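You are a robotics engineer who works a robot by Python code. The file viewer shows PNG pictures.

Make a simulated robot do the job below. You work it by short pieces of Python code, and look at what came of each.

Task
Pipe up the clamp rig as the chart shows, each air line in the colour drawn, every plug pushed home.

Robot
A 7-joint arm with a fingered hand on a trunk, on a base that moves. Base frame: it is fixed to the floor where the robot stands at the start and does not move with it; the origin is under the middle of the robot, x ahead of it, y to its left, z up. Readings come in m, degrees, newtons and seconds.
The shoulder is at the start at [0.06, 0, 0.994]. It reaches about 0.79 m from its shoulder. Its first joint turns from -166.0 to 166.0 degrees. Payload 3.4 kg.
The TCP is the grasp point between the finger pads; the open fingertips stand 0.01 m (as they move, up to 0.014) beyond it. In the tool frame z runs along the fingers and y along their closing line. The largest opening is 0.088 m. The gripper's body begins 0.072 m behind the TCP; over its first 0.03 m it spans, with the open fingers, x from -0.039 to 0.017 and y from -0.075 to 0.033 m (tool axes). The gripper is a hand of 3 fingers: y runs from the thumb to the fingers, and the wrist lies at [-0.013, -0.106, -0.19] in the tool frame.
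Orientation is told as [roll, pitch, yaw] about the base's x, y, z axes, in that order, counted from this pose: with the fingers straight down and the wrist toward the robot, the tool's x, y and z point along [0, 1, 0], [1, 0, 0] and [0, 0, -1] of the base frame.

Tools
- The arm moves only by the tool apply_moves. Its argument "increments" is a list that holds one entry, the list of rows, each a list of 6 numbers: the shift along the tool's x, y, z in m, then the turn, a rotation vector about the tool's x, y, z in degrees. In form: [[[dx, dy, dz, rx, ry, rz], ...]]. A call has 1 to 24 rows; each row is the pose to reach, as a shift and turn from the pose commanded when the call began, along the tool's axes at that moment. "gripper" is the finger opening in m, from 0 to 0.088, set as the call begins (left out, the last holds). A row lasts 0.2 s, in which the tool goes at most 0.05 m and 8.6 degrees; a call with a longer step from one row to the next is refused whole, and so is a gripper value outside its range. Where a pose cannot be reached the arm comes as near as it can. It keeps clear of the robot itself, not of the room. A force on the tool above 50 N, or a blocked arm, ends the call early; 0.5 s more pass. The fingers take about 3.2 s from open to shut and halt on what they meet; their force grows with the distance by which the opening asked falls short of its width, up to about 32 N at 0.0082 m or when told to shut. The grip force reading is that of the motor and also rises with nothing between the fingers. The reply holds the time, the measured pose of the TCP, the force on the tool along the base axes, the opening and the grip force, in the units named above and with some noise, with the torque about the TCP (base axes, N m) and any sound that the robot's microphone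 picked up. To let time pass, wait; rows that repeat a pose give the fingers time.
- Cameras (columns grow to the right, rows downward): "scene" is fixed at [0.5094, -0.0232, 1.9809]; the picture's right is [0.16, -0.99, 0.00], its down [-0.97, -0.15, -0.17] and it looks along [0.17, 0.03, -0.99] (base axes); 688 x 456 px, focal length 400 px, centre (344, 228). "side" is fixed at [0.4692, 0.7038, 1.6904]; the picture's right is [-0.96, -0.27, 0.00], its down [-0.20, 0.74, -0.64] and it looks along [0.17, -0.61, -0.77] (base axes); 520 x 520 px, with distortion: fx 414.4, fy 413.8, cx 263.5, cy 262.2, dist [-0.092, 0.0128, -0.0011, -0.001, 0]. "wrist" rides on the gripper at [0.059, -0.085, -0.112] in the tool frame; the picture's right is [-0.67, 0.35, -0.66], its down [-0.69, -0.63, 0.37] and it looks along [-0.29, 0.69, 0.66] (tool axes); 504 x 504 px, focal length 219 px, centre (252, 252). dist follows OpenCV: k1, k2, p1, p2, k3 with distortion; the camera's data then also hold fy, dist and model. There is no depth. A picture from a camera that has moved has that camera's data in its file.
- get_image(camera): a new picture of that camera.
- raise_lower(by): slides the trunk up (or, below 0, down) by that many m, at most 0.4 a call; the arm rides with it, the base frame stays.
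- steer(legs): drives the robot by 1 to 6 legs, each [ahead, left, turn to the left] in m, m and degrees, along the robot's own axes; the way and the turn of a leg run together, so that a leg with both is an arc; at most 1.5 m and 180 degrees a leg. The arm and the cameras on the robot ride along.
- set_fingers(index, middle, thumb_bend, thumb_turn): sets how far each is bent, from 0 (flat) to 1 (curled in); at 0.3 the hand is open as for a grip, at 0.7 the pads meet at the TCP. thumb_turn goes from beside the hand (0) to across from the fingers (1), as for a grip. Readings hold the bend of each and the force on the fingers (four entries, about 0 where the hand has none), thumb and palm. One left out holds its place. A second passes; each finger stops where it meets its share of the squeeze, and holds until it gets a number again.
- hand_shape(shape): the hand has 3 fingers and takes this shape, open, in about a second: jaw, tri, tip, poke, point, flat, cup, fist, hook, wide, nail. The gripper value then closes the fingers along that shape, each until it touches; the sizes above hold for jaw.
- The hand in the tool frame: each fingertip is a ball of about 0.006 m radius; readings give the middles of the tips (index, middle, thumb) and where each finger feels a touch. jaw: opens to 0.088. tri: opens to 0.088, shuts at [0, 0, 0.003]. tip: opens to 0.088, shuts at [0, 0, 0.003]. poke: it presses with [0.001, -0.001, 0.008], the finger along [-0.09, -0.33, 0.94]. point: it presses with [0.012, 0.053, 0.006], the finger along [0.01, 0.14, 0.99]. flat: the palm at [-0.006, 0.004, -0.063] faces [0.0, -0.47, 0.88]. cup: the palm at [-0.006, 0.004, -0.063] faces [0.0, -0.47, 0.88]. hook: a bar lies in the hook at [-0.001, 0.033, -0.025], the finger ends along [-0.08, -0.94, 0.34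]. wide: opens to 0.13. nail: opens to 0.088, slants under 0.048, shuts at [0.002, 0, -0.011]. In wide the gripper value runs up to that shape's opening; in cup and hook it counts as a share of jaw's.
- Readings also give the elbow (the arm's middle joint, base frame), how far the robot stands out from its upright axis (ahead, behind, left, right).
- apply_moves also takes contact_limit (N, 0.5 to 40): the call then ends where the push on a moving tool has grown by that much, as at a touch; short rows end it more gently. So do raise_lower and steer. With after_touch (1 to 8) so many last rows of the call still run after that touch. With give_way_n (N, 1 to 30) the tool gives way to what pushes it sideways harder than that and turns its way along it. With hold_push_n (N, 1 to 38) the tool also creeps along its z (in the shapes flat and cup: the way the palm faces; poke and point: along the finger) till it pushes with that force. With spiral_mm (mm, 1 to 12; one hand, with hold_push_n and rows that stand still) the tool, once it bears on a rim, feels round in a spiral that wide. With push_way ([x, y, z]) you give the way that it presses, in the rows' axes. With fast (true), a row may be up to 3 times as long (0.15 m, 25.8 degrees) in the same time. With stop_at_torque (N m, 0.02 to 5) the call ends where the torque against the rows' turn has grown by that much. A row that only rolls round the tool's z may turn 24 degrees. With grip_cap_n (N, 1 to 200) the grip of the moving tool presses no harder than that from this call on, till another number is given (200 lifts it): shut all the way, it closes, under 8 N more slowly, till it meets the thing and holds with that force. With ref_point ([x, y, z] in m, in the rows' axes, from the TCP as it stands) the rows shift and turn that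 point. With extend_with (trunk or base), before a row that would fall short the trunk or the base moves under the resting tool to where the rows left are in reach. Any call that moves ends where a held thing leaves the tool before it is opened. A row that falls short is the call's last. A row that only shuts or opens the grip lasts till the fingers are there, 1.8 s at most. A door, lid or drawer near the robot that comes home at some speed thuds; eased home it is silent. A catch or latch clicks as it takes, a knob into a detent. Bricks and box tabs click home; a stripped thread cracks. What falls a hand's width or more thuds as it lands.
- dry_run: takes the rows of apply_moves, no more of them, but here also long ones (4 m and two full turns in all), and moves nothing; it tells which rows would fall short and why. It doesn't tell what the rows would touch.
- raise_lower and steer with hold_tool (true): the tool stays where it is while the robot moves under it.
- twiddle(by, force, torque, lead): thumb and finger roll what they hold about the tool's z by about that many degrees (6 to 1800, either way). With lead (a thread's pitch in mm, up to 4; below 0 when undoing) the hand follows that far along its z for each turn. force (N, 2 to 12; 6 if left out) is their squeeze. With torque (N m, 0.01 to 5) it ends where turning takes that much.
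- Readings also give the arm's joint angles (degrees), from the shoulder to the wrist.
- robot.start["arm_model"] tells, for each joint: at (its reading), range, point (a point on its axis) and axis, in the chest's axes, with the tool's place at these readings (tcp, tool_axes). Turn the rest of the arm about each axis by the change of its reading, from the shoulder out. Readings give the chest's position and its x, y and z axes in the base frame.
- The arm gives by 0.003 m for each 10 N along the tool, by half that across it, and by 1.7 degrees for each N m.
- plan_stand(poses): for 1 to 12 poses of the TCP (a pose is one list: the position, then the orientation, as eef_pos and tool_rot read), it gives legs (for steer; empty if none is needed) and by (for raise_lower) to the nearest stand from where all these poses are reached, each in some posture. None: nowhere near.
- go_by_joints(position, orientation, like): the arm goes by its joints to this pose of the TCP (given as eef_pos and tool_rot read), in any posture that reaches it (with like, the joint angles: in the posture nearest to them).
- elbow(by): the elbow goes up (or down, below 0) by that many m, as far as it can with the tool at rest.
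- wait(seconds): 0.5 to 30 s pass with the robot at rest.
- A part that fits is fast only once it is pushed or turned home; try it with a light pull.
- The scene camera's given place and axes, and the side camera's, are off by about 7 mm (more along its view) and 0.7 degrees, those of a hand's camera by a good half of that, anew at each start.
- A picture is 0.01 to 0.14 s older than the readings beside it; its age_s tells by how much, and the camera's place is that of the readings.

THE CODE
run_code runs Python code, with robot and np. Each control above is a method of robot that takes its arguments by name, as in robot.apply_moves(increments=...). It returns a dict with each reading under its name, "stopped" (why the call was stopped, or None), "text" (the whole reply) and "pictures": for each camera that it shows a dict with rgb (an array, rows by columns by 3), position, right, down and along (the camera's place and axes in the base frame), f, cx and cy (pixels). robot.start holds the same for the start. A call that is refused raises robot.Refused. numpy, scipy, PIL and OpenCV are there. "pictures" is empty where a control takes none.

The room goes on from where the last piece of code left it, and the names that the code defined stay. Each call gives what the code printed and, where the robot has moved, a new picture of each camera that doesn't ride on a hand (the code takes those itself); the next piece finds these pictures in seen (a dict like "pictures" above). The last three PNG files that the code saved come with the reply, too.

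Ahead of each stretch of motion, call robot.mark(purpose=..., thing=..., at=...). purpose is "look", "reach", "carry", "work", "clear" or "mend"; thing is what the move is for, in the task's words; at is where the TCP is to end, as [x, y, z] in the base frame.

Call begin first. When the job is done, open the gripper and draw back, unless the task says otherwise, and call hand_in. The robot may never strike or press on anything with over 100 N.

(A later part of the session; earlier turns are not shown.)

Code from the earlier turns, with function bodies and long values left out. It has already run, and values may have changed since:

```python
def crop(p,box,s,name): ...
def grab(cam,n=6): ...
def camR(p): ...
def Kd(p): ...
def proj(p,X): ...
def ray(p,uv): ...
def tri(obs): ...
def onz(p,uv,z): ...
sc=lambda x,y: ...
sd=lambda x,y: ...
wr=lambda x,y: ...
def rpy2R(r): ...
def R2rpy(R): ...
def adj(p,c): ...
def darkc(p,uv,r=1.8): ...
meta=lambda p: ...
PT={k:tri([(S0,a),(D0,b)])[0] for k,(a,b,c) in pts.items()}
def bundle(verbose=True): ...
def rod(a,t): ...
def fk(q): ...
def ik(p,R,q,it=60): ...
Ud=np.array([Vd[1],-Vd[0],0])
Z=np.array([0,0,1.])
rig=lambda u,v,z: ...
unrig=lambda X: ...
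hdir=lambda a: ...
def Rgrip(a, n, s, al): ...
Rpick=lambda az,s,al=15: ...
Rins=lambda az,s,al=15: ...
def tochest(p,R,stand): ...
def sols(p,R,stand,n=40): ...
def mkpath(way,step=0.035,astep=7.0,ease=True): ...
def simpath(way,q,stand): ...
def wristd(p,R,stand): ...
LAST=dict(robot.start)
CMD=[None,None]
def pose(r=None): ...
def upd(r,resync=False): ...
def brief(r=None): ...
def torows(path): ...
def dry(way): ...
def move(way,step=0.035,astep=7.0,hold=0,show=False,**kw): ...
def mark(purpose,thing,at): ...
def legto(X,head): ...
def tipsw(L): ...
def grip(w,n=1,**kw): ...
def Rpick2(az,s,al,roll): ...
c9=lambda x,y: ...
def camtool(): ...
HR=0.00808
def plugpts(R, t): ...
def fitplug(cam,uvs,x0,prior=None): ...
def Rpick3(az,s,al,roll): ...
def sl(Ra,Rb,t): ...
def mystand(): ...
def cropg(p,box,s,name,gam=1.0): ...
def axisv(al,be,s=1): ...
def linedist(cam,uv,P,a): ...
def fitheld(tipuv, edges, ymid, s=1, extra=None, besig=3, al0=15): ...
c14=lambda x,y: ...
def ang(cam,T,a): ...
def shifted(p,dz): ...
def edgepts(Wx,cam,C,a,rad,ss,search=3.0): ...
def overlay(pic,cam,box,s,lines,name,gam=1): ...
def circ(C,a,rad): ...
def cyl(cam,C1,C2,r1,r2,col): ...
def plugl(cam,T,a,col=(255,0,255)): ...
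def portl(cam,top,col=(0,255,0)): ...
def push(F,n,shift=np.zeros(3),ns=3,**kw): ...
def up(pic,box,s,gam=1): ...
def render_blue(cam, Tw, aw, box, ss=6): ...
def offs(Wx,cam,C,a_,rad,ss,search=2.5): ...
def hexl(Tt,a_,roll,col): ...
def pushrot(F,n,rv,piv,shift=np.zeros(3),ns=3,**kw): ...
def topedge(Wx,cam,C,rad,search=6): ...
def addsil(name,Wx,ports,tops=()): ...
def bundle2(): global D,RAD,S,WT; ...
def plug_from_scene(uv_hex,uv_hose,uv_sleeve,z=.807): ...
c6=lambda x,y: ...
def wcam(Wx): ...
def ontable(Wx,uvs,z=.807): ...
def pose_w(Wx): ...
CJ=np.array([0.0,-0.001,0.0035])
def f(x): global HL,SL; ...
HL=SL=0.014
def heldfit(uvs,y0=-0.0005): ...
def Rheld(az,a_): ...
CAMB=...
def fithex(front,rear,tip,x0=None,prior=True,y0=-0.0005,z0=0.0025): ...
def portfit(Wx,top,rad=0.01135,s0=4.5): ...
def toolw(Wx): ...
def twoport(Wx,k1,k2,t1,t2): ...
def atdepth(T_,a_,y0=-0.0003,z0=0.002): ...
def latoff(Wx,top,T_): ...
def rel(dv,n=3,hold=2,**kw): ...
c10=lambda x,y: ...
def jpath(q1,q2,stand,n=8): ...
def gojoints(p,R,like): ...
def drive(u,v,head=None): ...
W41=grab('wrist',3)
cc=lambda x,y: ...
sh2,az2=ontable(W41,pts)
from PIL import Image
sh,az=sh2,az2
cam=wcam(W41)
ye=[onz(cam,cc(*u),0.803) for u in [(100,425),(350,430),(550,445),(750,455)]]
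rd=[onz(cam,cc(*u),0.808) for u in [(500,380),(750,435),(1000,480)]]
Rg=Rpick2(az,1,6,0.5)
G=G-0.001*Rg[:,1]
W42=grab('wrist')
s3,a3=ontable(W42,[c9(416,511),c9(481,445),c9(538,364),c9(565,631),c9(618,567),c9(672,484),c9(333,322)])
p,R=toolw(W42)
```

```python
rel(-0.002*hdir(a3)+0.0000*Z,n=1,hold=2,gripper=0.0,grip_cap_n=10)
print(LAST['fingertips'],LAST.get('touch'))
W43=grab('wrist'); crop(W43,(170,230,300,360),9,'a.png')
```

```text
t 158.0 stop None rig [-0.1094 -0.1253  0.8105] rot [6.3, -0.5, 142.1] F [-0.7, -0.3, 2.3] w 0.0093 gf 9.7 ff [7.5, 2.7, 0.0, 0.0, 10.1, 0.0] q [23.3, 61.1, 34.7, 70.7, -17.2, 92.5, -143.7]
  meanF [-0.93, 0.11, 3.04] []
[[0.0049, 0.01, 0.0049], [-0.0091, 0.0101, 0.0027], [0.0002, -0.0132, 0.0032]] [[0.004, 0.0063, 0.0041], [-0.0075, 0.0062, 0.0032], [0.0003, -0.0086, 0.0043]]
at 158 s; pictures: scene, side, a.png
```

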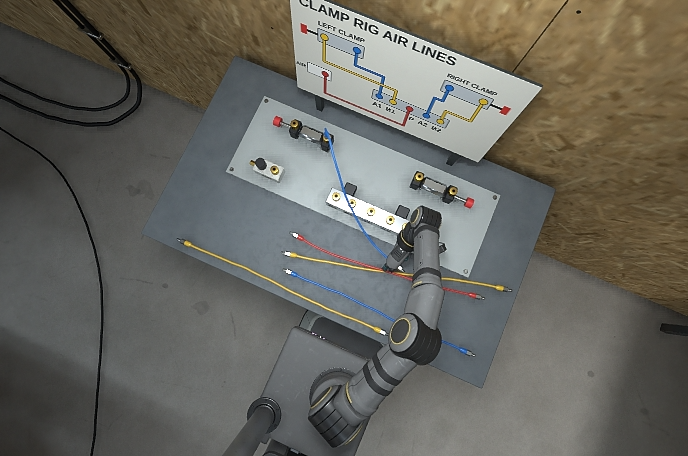

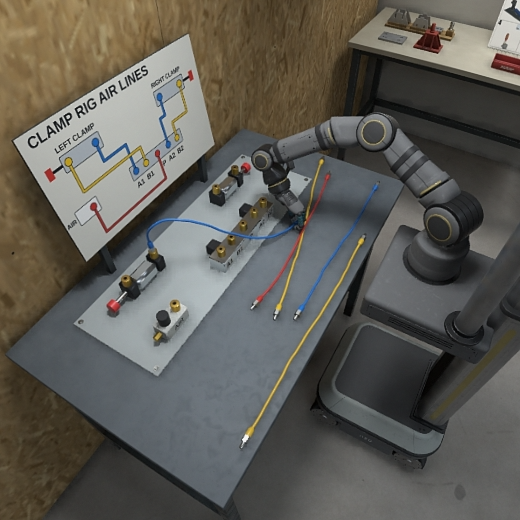

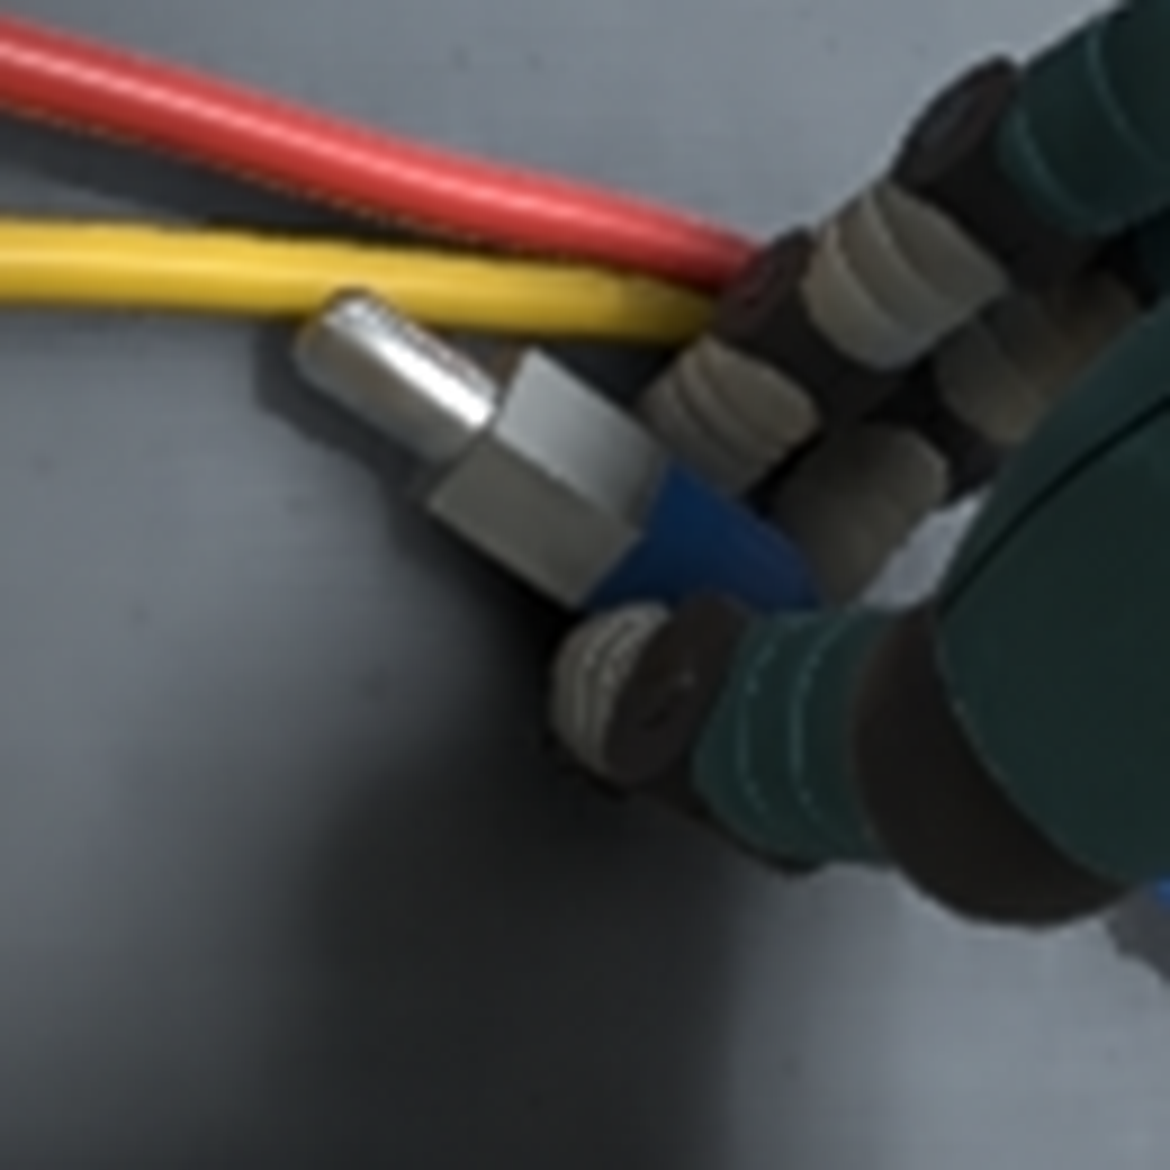

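```python
TOP={k:PT[k]+0.003*Z for k in ['Lo','Li','Ri','Ro','AIR','A1','B1','P','A2','B2']}
top=TOP['A1']
mark('carry','blue air line, plug for A1',top+0.05*Z)
p,R=CMD
move([(p+0.015*Z,R)],step=0.008)
W44=grab('wrist'); crop(W44,(170,230,300,360),9,'a.png'); print(LAST['fingertips'],LAST.get('touch'))
a=axisv(7,-3); T=np.array([0.035,-0.002,0.006])
for azi in (-10,-20,-30,-40):
    Ri_=Rheld(azi,a); Gi=top+0.012*Z-Ri_@T
    p,R=CMD
    way=[(rig(-0.11,-0.08,0.90),sl(R,Ri_,0.25)),(rig(-0.085,0.04,0.97),sl(R,Ri_,0.7)),(Gi+0.035*Z-0.01*Ud,Ri_),(Gi,Ri_)]
    q,mm,ee,qs=simpath([tuple(CMD)]+way,np.array(LAST['joint angles']),mystand())
    print(azi,q.round(),mm,ee,unrig(Gi-0.026*Z+CAMB@Ri_.T).min(0),unrig(Gi-0.026*Z+CAMB@Ri_.T).max(0)); print(dry(way)['text'])
print(qs.round())
```

```text
ENDED stopped in row 2: the held thing left the tool; the commanded pose is now the measured one 0.0006324555320336852 0.37533941931421516
clock: 159.1
eef_pos: [0.6104, -0.1607, 0.8257]
tool_rot: [6.3, -0.5, 142.1]
contact_force: [0.3, 0.2, 0.0]
torque: [0.02, 0.03, -0.01]
grip_width: 0.0002
gripper_force: 0.1
shape: jaw
bend: [0.7, 0.7, 0.69, 1.0]
finger forces: [0.1, 0.1, 0.1, 0.0, 0.0, 0.1]
fingertips: [[0.0055, 0.0036, 0.0024], [-0.0094, 0.0069, 0.0029], [-0.0003, -0.007, 0.0011]]
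joint angles: [23.7, 59.4, 35.2, 70.7, -16.6, 94.1, -143.6]
elbow: [0.4301, -0.1838, 1.1401]
joints allow a turn about the tool's z of: [360.0, -60.0]
trunk travel left (down, up): [-0.506, 0.084]
robot x, y, heading: [0.178, -0.0387, -14.6]
stands out: [0.618, 0.271, 0.264, 0.281]
chest position: [0.1737, -0.039, 1.0328]
chest axes: [[0.9682, -0.25, -0.0001], [0.25, 0.9682, -0.0004], [0.0002, 0.0003, 1.0]]
stopped in row 2: the held thing left the tool; the commanded pose is now the measured one
t 159.1 stop stopped in row 2: the held thing left the tool; the commanded pose is now the measured one rig [-0.1093 -0.1259  0.8257] rot [6.3, -0.5, 142.1] F [0.3, 0.2, 0.0] w 0.0002 gf 0.1 ff [0.1, 0.1, 0.1, 0.0, 0.0, 0.1] q [23.7, 59.4, 35.2, 70.7, -16.6, 94.1, -143.6]
   off cmd [0. 0. 0.] [0. 0. 0.]
[[0.0055, 0.0036, 0.0024], [-0.0094, 0.0069, 0.0029], [-0.0003, -0.007, 0.0011]] [[0.004, 0.0063, 0.0041], [-0.0075, 0.0062, 0.0032], [0.0003, -0.0086, 0.0043]]
-10 [  39.   89.   74.  121.  -13.  -57. -159.] 0.0 0.0001793141758263466 [-0.1709  0.0244  0.8205] [-0.1319  0.0637  0.8567]
every row is in reach
fingertips at the last pose, as now bent (base frame): [[0.772, 0.047, 0.912], [0.774, 0.048, 0.926], [0.768, 0.038, 0.917]]
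-20 [  26.   76.   68.  119.   -2.  -72. -147.] 0.0 0.0001426794504215303 [-0.1793  0.0512  0.8205] [-0.1428  0.0894  0.8567]
every row is in reach
fingertips at the last pose, as now bent (base frame): [[0.773, 0.047, 0.912], [0.775, 0.047, 0.926], [0.767, 0.039, 0.917]]
-30 [ -34.   40.    6.  113.   36.  -66. -102.] 0.0 0.03798186017020561 [-0.1824  0.0799  0.8205] [-0.1495  0.1158  0.8567]
every row is in reach
fingertips at the last pose, as now bent (base frame): [[0.773, 0.046, 0.912], [0.775, 0.046, 0.926], [0.766, 0.039, 0.917]]
-40 [  -6.   56.   44.  106.   33.  -84. -127.] 0.0 0.02037097233180531 [-0.1821  0.1095  0.8205] [-0.1498  0.1422  0.8567]
every row is in reach
fingertips at the last pose, as now bent (base frame): [[0.774, 0.046, 0.912], [0.776, 0.045, 0.926], [0.765, 0.04, 0.917]]
[[  28.   52.   38.   80.  -13.   86. -141.]
 [  32.   45.   41.   87.   -9.   79. -139.]
 [  36.   39.   43.   94.   -5.   72. -137.]
 [  41.   32.   46.  101.    0.   64. -137.]
 [  45.   26.   50.  107.    6.   56. -137.]
 [  49.   20.   54.  113.   12.   48. -138.]
 [  54.   13.   59.  119.   21.   41. -140.]
 [  59.    6.   65.  124.   34.   34. -145.]
 [  61.   -3.   69.  128.   52.   29. -153.]
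 [  57.   -9.   68.  131.   70.   24. -162.]
 [  40.   -7.   58.  133.   85.   12. -172.]
 [  36.   -5.   60.  131.   90.    2. -172.]
 [  35.    6.   66.  135.   40.  -24. -122.]
 [  25.   19.   64.  132.   46.  -43. -131.]
 [  15.   30.   59.  127.   44.  -59. -132.]
 [   6.   39.   54.  120.   41.  -71. -131.]
 [  -2.   47.   49.  112.   38.  -81. -130.]
 [  -6.   56.   44.  106.   33.  -84. -127.]]
at 159 s; pictures: scene, side, a.png
```

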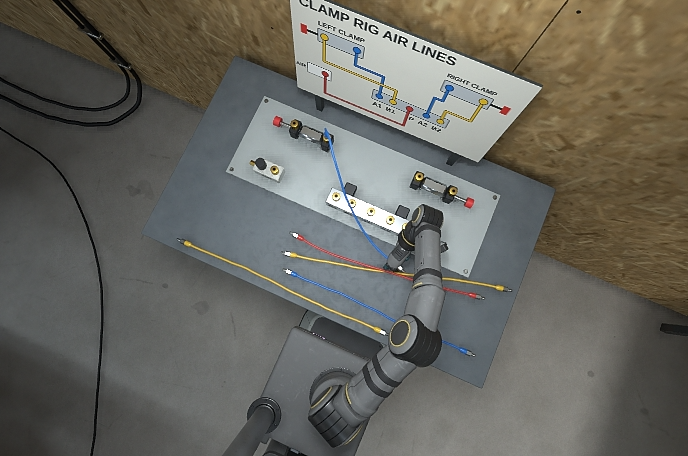

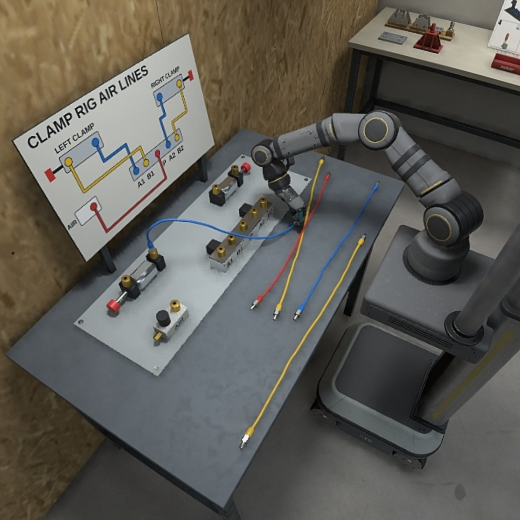

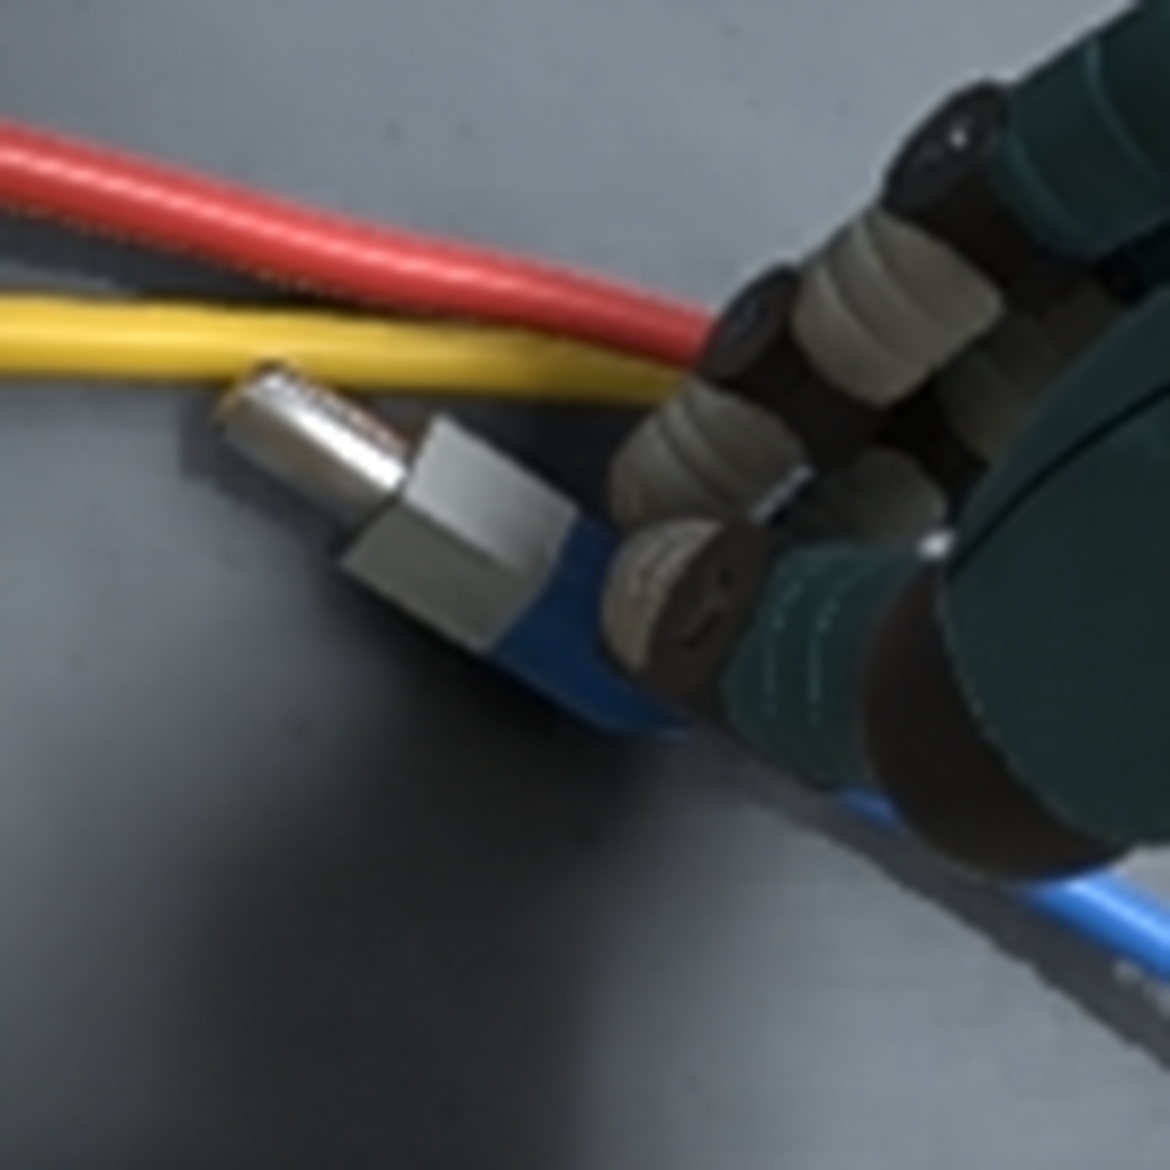

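```python
s4,a4=ontable(W44,[c9(341,565),c9(398,497),c9(439,413),c9(488,657),c9(545,590),c9(582,510),c9(245,398)])
d=s4-s3; print('along',d@hdir(a3),'side',d@hdir(a3+90))
fr={0:c9(428,500),60:c9(492,430),120:c9(531,347)}; re={0:c9(579,611),60:c9(640,545),120:c9(672,457)}
T,a=fithex(fr,re,c9(325,322),prior=False); print(atdepth(T,a,-0.0015,0.0035))
print(HL,HR,SL)
for k in range(25,45):
    w=globals().get('W%d'%k)
    if w is not None and 'r' in w:
        r=w['r']; print(k,{kk:r.get(kk) for kk in ['clock','eef_pos','tool_rot','grip_width','fingertips','touch','finger forces']} if 'eef_pos' in r else list(r.keys()))
```

```text
shoulder [ 0.5954 -0.1769  0.807 ] axis [-0.5239 -0.8518 -0.0066] eul [ 178.2106    0.3772 -121.5953] rms 0.8003302737524368
rig [-0.1197 -0.1454  0.807 ] az -106.92007393690623
along -0.0004114564451589214 side -0.001302922254222024
tip [ 0.0331 -0.0006  0.0093] at x=0 [0.     0.0008 0.0045] al 8.3 be -2.4 rms 1.28
[ 0.0335 -0.0019  0.0075]
0.014 0.00808 0.014
25 ['stopped', 'text', 'taken']
26 ['stopped', 'text', 'taken']
27 ['stopped', 'text', 'taken']
28 ['stopped', 'text', 'taken']
29 ['stopped', 'text', 'taken']
30 ['stopped', 'text', 'taken']
31 ['stopped', 'text', 'taken']
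32 ['stopped', 'text', 'taken']
33 ['stopped', 'text', 'taken']
34 ['stopped', 'text', 'taken']
35 ['stopped', 'text', 'taken']
36 ['stopped', 'text', 'taken']
37 ['stopped', 'text', 'taken']
38 ['stopped', 'text', 'taken']
39 ['stopped', 'text', 'taken']
40 ['stopped', 'text', 'taken']
41 ['stopped', 'text', 'taken']
42 ['stopped', 'text', 'taken']
43 ['stopped', 'text', 'taken']
44 ['stopped', 'text', 'taken']
at 159 s; pictures: none, as the robot has not moved
```

```python
sh,az=s4,a4
Rg=Rpick2(az,1,1.5,0); G=sh-.0222*hdir(az)-Rg@CJ-0.001*Rg[:,1]; G[2]=0.8115
print([ (Rg.T@(y-G)).round(4) for y in ye]); print(unrig(G),unrig(pose_w(W44)))
CMD[0]=pose_w(W44)
mark('mend','blue air line, plug for A1',G)
move([(G+0.014*Z,Rg)],step=0.012,astep=2.5,gripper=0.023,hold=1)
move([(G,Rg)],step=0.012)
push(3,4)
W45=grab('wrist'); crop(W45,(170,230,300,360),9,'a.png')
```

```text
[array([ 0.0528, -0.0049,  0.0099]), array([0.0343, 0.008 , 0.0094]), array([0.0166, 0.0189, 0.0089]), array([-0.0033,  0.0318,  0.0084])]
[-0.1132 -0.1241  0.8115] [-0.1103 -0.1264  0.8258]
t 160.6 stop None rig [-0.1134 -0.1245  0.8255] rot [1.6, -0.2, 148.4] F [0.5, -0.8, 0.1] w 0.0202 gf 0.0 ff [0.0, 0.0, 0.0, 0.0, 0.0, 0.0] q [25.6, 58.1, 37.1, 73.9, -17.9, 92.5, -150.5]
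   off cmd [-0.0003 -0.0004  0.    ] [ 0.0196  0.2227 -0.0045]
t 161.5 stop None rig [-0.1137 -0.1234  0.8145] rot [1.5, -0.4, 148.4] F [0.0, 0.2, 9.5] w 0.0203 gf 0.1 ff [0.0, 0.0, 0.0, 0.0, 0.0, 0.0] q [25.3, 59.4, 36.6, 73.8, -18.3, 91.6, -150.6]
   off cmd [-0.0003  0.0008  0.003 ] [ 0.2096  0.3407 -0.0047]
t 162.5 stop None rig [-0.1132 -0.1237  0.815 ] rot [1.5, -0.4, 148.4] F [0.5, -1.1, 2.8] w 0.0202 gf 0.1 ff [0.0, 0.0, 0.0, 0.0, 0.0, 0.0] q [25.4, 59.3, 36.6, 73.8, -18.3, 91.6, -150.6]
  meanF [0.8, -0.19, 6.02] touch None | []
at 163 s; pictures: scene, side, a.png
```

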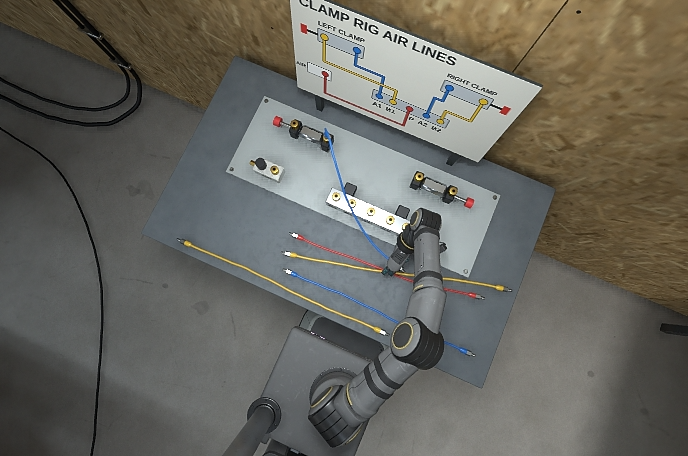

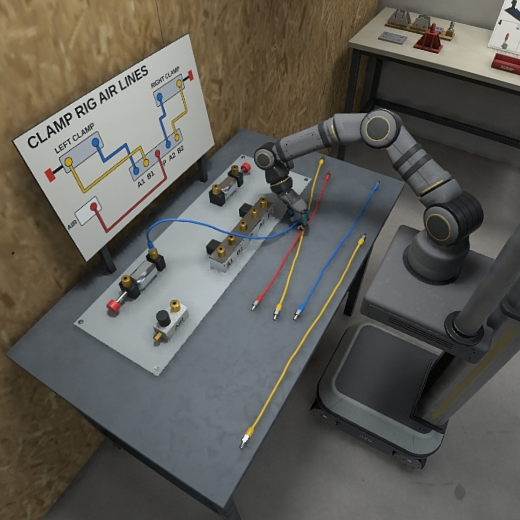

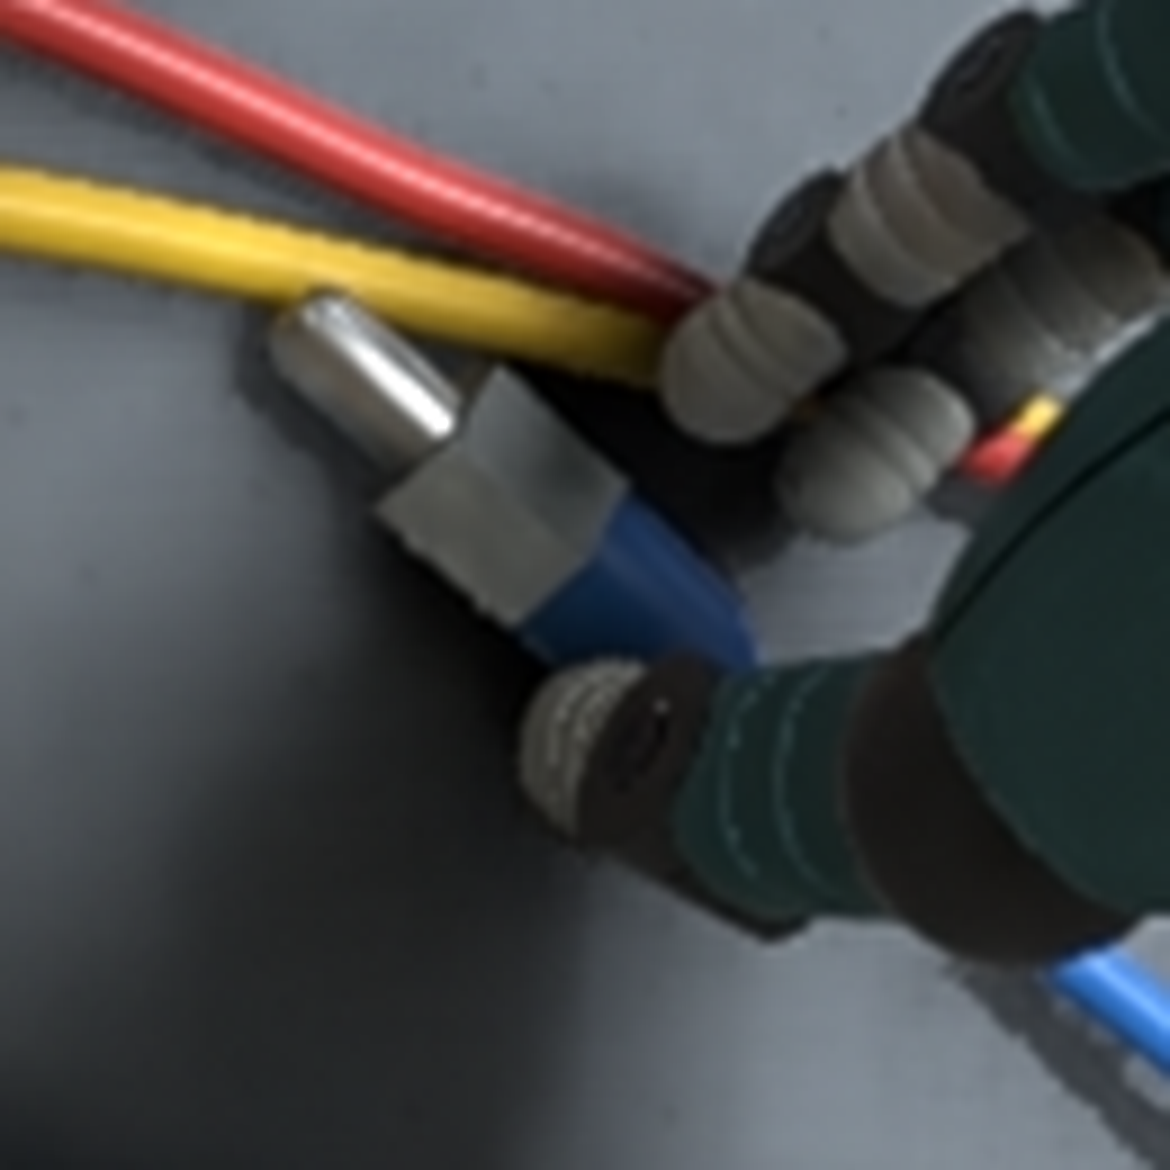

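```python
print(LAST['text'])
p,R=pose(); print(R.T@np.array(LAST['torque']))
s5,a5=ontable(W45,[c9(376,510),c9(452,445),c9(500,364),c9(510,637),c9(585,567),c9(632,488),c9(300,320)])
p,R=toolw(W45); print(R.T@(s5-p), R.T@hdir(a5))
cam=wcam(W45)
ye=[onz(cam,c9(*u),0.803) for u in [(100,225),(450,305),(650,350)]]
print([(R.T@(y-p)).round(4) for y in ye])
Image.fromarray(W45['rgb']).resize((1008,1008)).save('b.png')
Dx=grab('side'); crop(Dx,(240,130,340,250),9,'a.png')
```

```text
clock: 162.5
eef_pos: [0.6072, -0.1576, 0.815]
tool_rot: [1.5, -0.4, 148.4]
contact_force: [0.5, -1.1, 2.8]
mean force: [0.8, -0.19, 6.02]
torque: [0.03, 0.04, 0.03]
grip_width: 0.0202
gripper_force: 0.1
shape: jaw
bend: [0.59, 0.59, 0.61, 1.0]
finger forces: [0.0, 0.0, 0.0, 0.0, 0.0, 0.0]
fingertips: [[0.0053, 0.017, 0.0038], [-0.0104, 0.0179, 0.0035], [-0.0007, -0.0169, 0.0035]]
joint angles: [25.4, 59.3, 36.6, 73.8, -18.3, 91.6, -150.6]
elbow: [0.4292, -0.1893, 1.1422]
joints allow a turn about the tool's z of: [360.0, -50.0]
trunk travel left (down, up): [-0.506, 0.084]
robot x, y, heading: [0.178, -0.0388, -14.6]
stands out: [0.61, 0.271, 0.264, 0.281]
chest position: [0.173, -0.0384, 1.0329]
chest axes: [[0.9682, -0.2501, 0.0001], [0.2501, 0.9682, -0.0003], [0.0, 0.0003, 1.0]]
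[-0.049  -0.0044 -0.0313]
shoulder [ 0.5964 -0.1761  0.807 ] axis [-0.5402 -0.8415 -0.0044] eul [-179.5629    0.253  -122.6955] rms 0.9124705318957094
rig [-0.1189 -0.1444  0.807 ] az -108.02029891493271
[ 0.021  -0.0019  0.0094] [0.9994 0.0209 0.0278]
[array([ 0.0498, -0.0045,  0.0142]), array([0.0243, 0.012 , 0.0136]), array([0.0068, 0.0234, 0.0131])]
at 163 s; pictures: b.png, a.png
```

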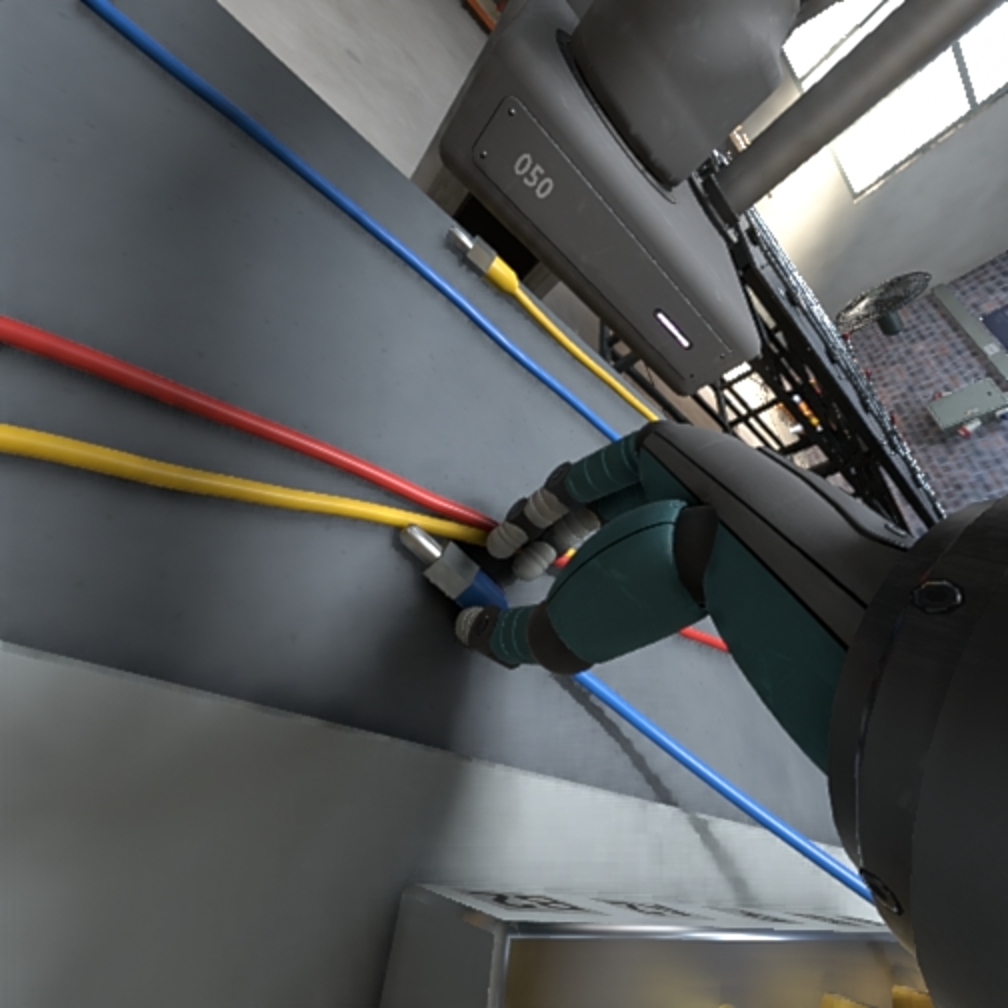

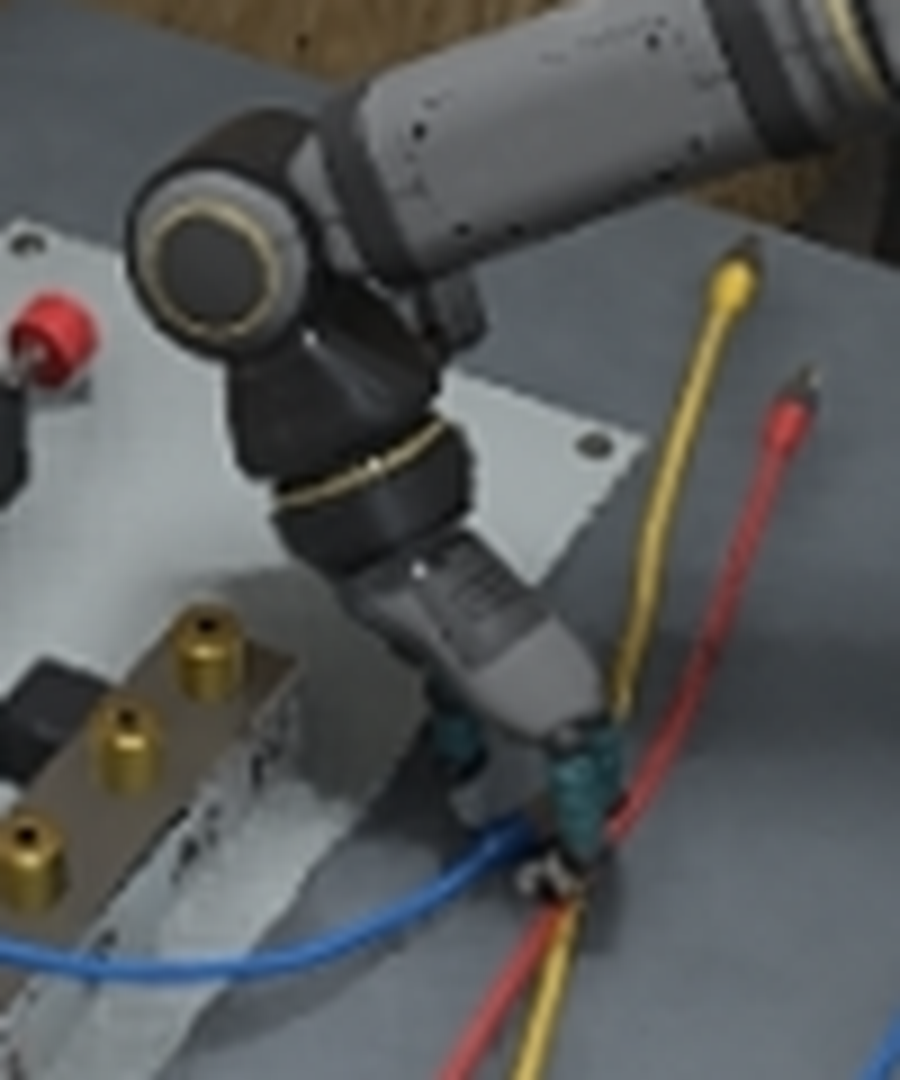

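```python
p,R=CMD
dv=-0.003*R[:,1]-0.0014*R[:,0]; dv[2]=0
move([(p+dv+0.0005*Z,R),(p+dv-0.004*Z,R)],step=0.004,gripper=0.020)
push(3,4)
W46=grab('wrist'); crop(W46,(170,230,300,360),9,'a.png'); print(LAST['fingertips'],R.T@np.array(LAST['torque']))
```

```text
t 163.5 stop None rig [-0.1088 -0.1236  0.8109] rot [1.6, -0.4, 148.4] F [-0.5, 0.6, 2.1] w 0.0184 gf 0.1 ff [0.1, 0.0, 0.1, 0.0, 0.2, 0.1] q [24.7, 60.5, 36.4, 72.3, -18.5, 91.7, -150.8]
   off cmd [ 0.0009 -0.0006 -0.0001] [ 0.1244  0.3931 -0.0044]
t 164.6 stop None rig [-0.1098 -0.123   0.809 ] rot [1.6, -0.4, 148.4] F [1.5, 0.2, 1.7] w 0.022 gf 0.1 ff [0.0, 0.1, 0.0, 0.0, 0.1, 0.0] q [24.7, 60.6, 36.4, 72.3, -18.5, 91.6, -150.7]
  meanF [0.18, 0.35, 2.24] touch None | []
[[0.0052, 0.0161, 0.0029], [-0.009, 0.0156, 0.0037], [0.0001, -0.0172, 0.0017]] [-0.011  -0.017   0.0197]
at 165 s; pictures: scene, side, a.png
```

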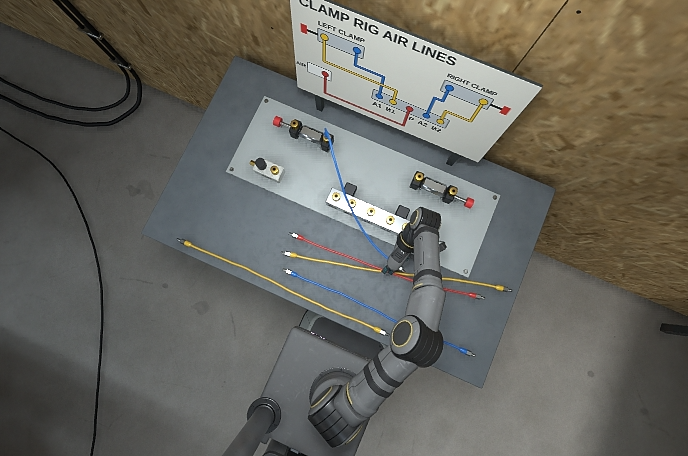

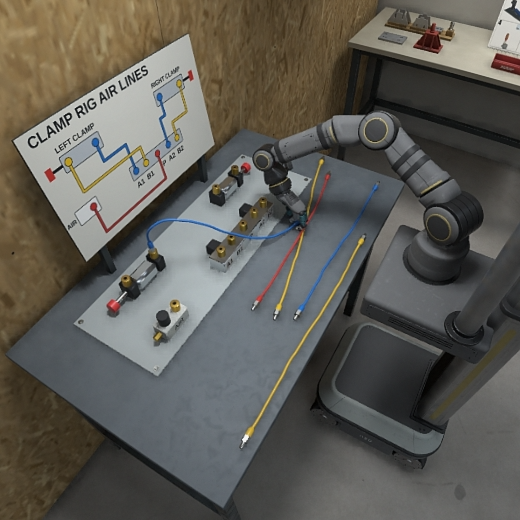

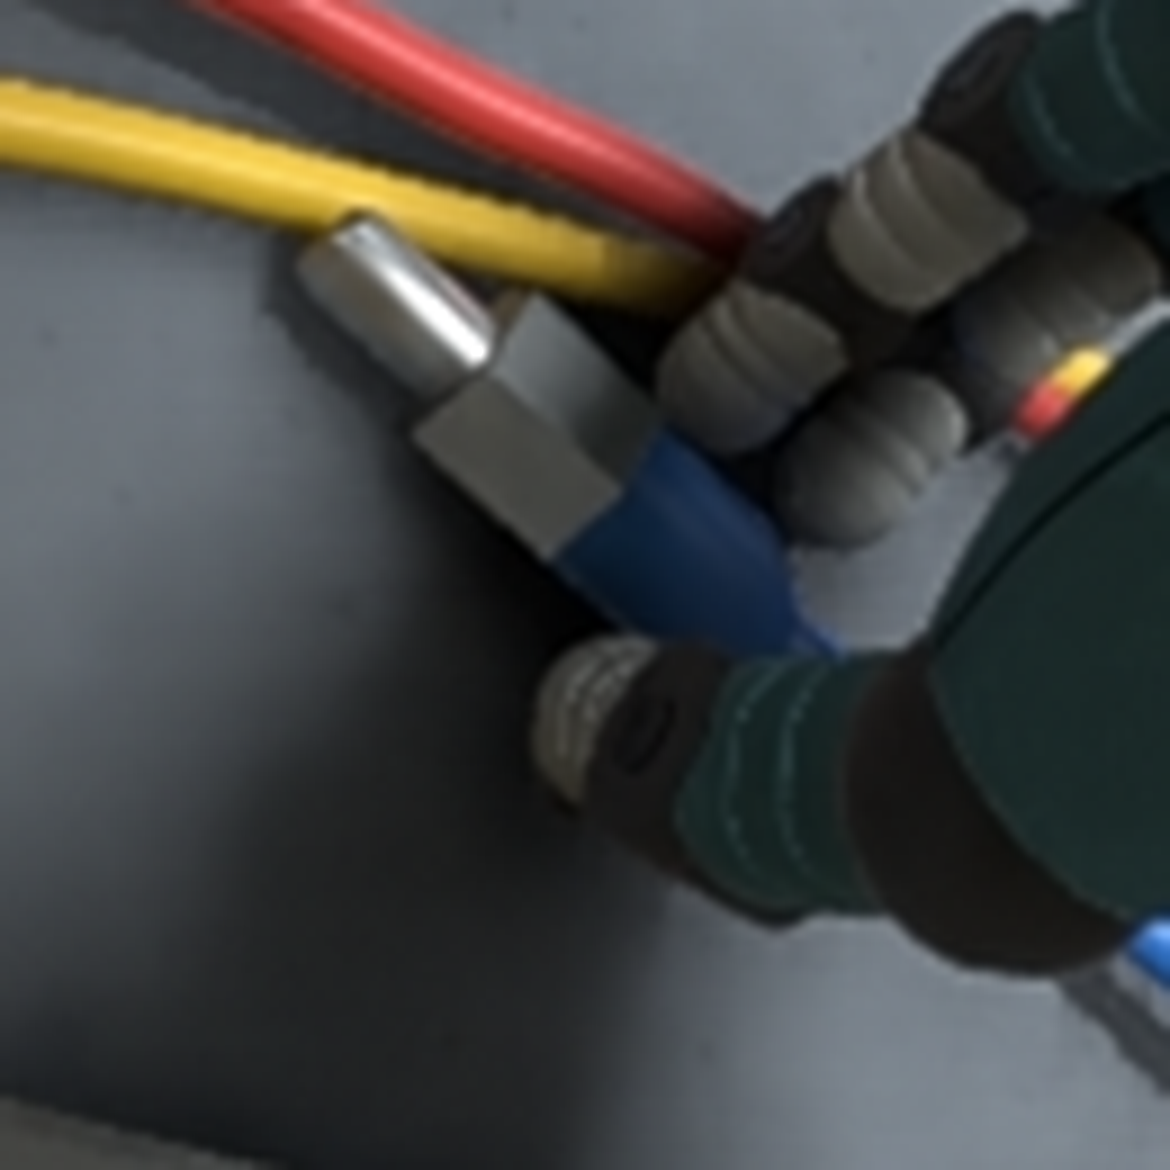

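```python
s5,a5=ontable(W46,[c9(413,437),c9(490,373),c9(538,292),c9(549,564),c9(622,492),c9(668,418),c9(330,242)])
p,R=toolw(W46); x=R.T@(s5-p); print(x, R.T@hdir(a5))
if 0.021<x[0]<0.0245:
    CMD[0]=pose_w(W46)
    grip(0.0,3,grip_cap_n=10)
    W47=grab('wrist'); crop(W47,(170,230,300,360),9,'a.png')
```

```text
shoulder [ 0.5957 -0.1775  0.807 ] axis [-0.526  -0.8505 -0.0018] eul [ 179.3485    0.1027 -121.7323] rms 0.6339339813621099
rig [-0.1192 -0.1459  0.807 ] az -107.05705742049697
[0.0237 0.0012 0.0037] [0.9997 0.0056 0.0256]
t 166.2 stop None rig [-0.11   -0.1232  0.8089] rot [1.6, -0.3, 148.4] F [0.2, 0.2, 0.6] w 0.0104 gf 10.2 ff [5.5, 1.7, 0.0, 0.0, 8.0, 0.0] q [24.7, 60.5, 36.3, 72.5, -18.6, 91.5, -150.7]
  tips [[0.0051, 0.0082, 0.0031], [-0.0094, 0.0067, 0.0033], [0.0007, -0.0123, 0.002]] touch [[0.0054, 0.005, 0.0022], [-0.0067, 0.0031, 0.0023], [-0.0001, -0.01, 0.0029]]
at 166 s; pictures: scene, side, a.png
```

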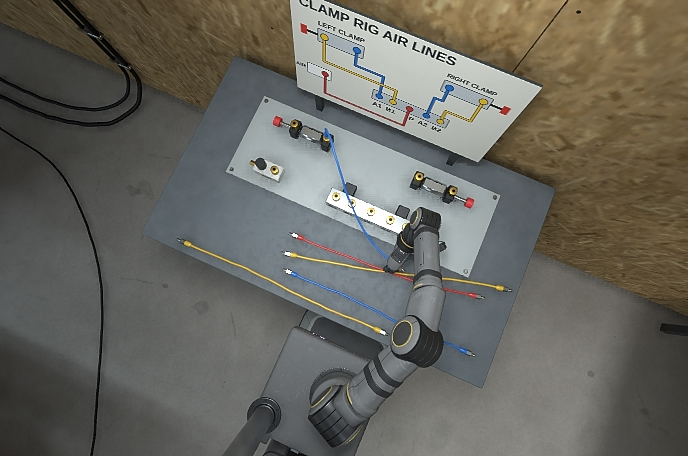

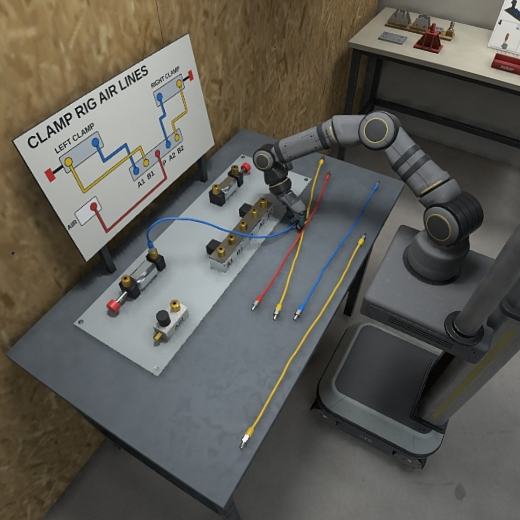

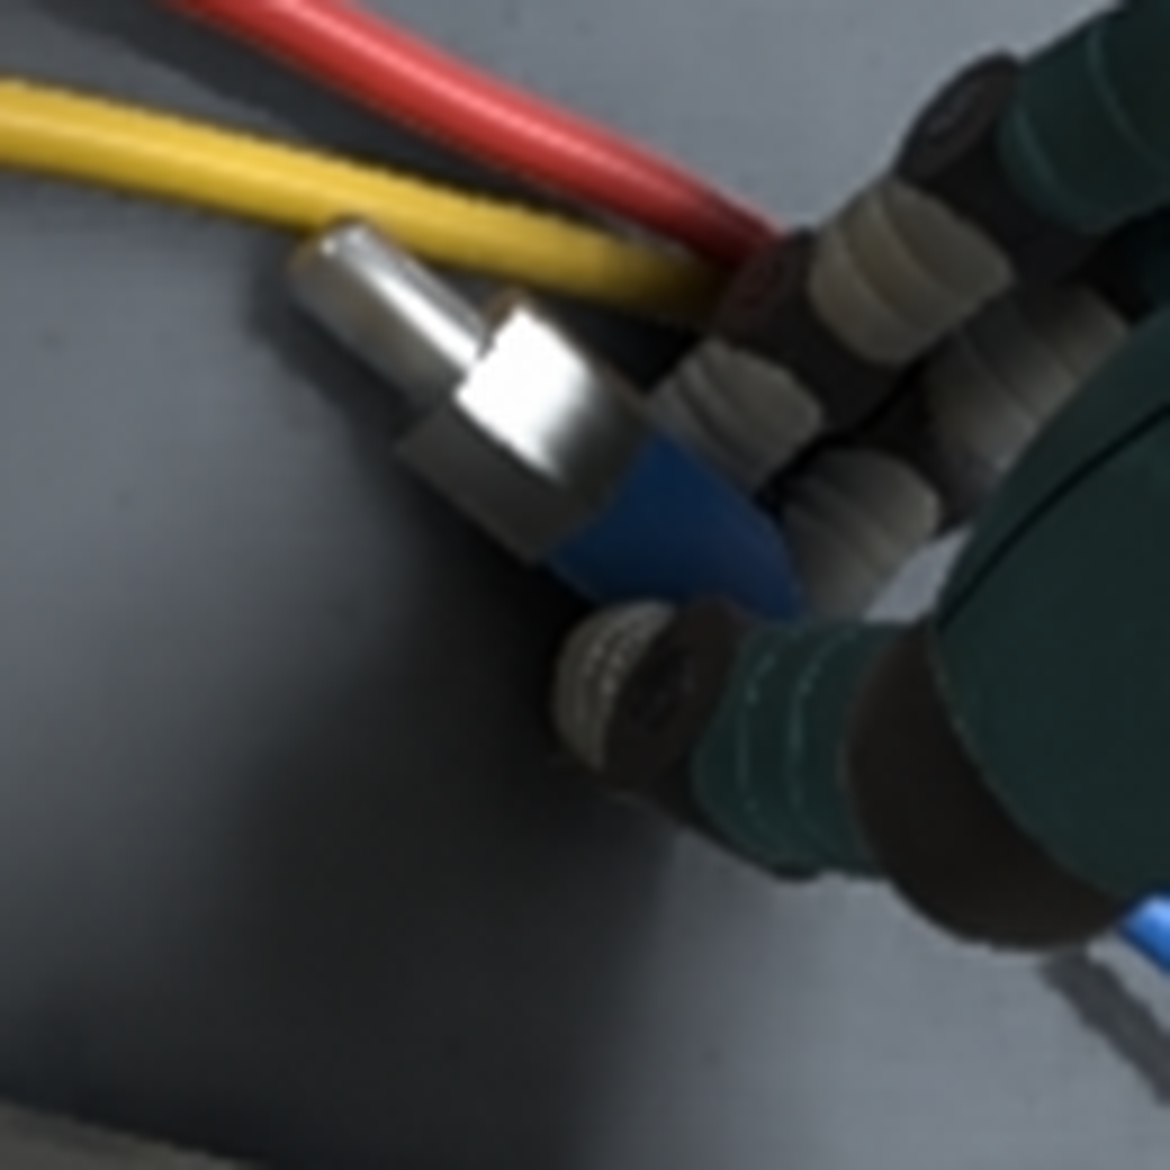

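```python
mark('carry','blue air line, plug for A1',top+0.05*Z)
p,R=CMD
move([(p+0.015*Z,R)],step=0.006)
W48=grab('wrist'); crop(W48,(170,230,300,360),9,'a.png'); print(LAST['fingertips'],LAST.get('touch'))
```

```text
t 167.6 stop None rig [-0.1098 -0.1247  0.8241] rot [1.6, -0.3, 148.4] F [-0.4, -0.1, -0.7] w 0.0099 gf 10.5 ff [5.5, 1.4, 0.0, 0.0, 7.6, 0.0] q [25.2, 58.6, 36.9, 73.0, -17.9, 92.8, -150.6]
   off cmd [ 0.0003 -0.0016 -0.0004] [ 0.072   0.3079 -0.0044]
[[0.0051, 0.0082, 0.0031], [-0.0094, 0.0067, 0.0033], [0.0007, -0.0123, 0.002]] [[0.005, 0.0045, 0.0023], [-0.0069, 0.0021, 0.0025], [0.0001, -0.0087, 0.0034]]
at 168 s; pictures: scene, side, a.png
```

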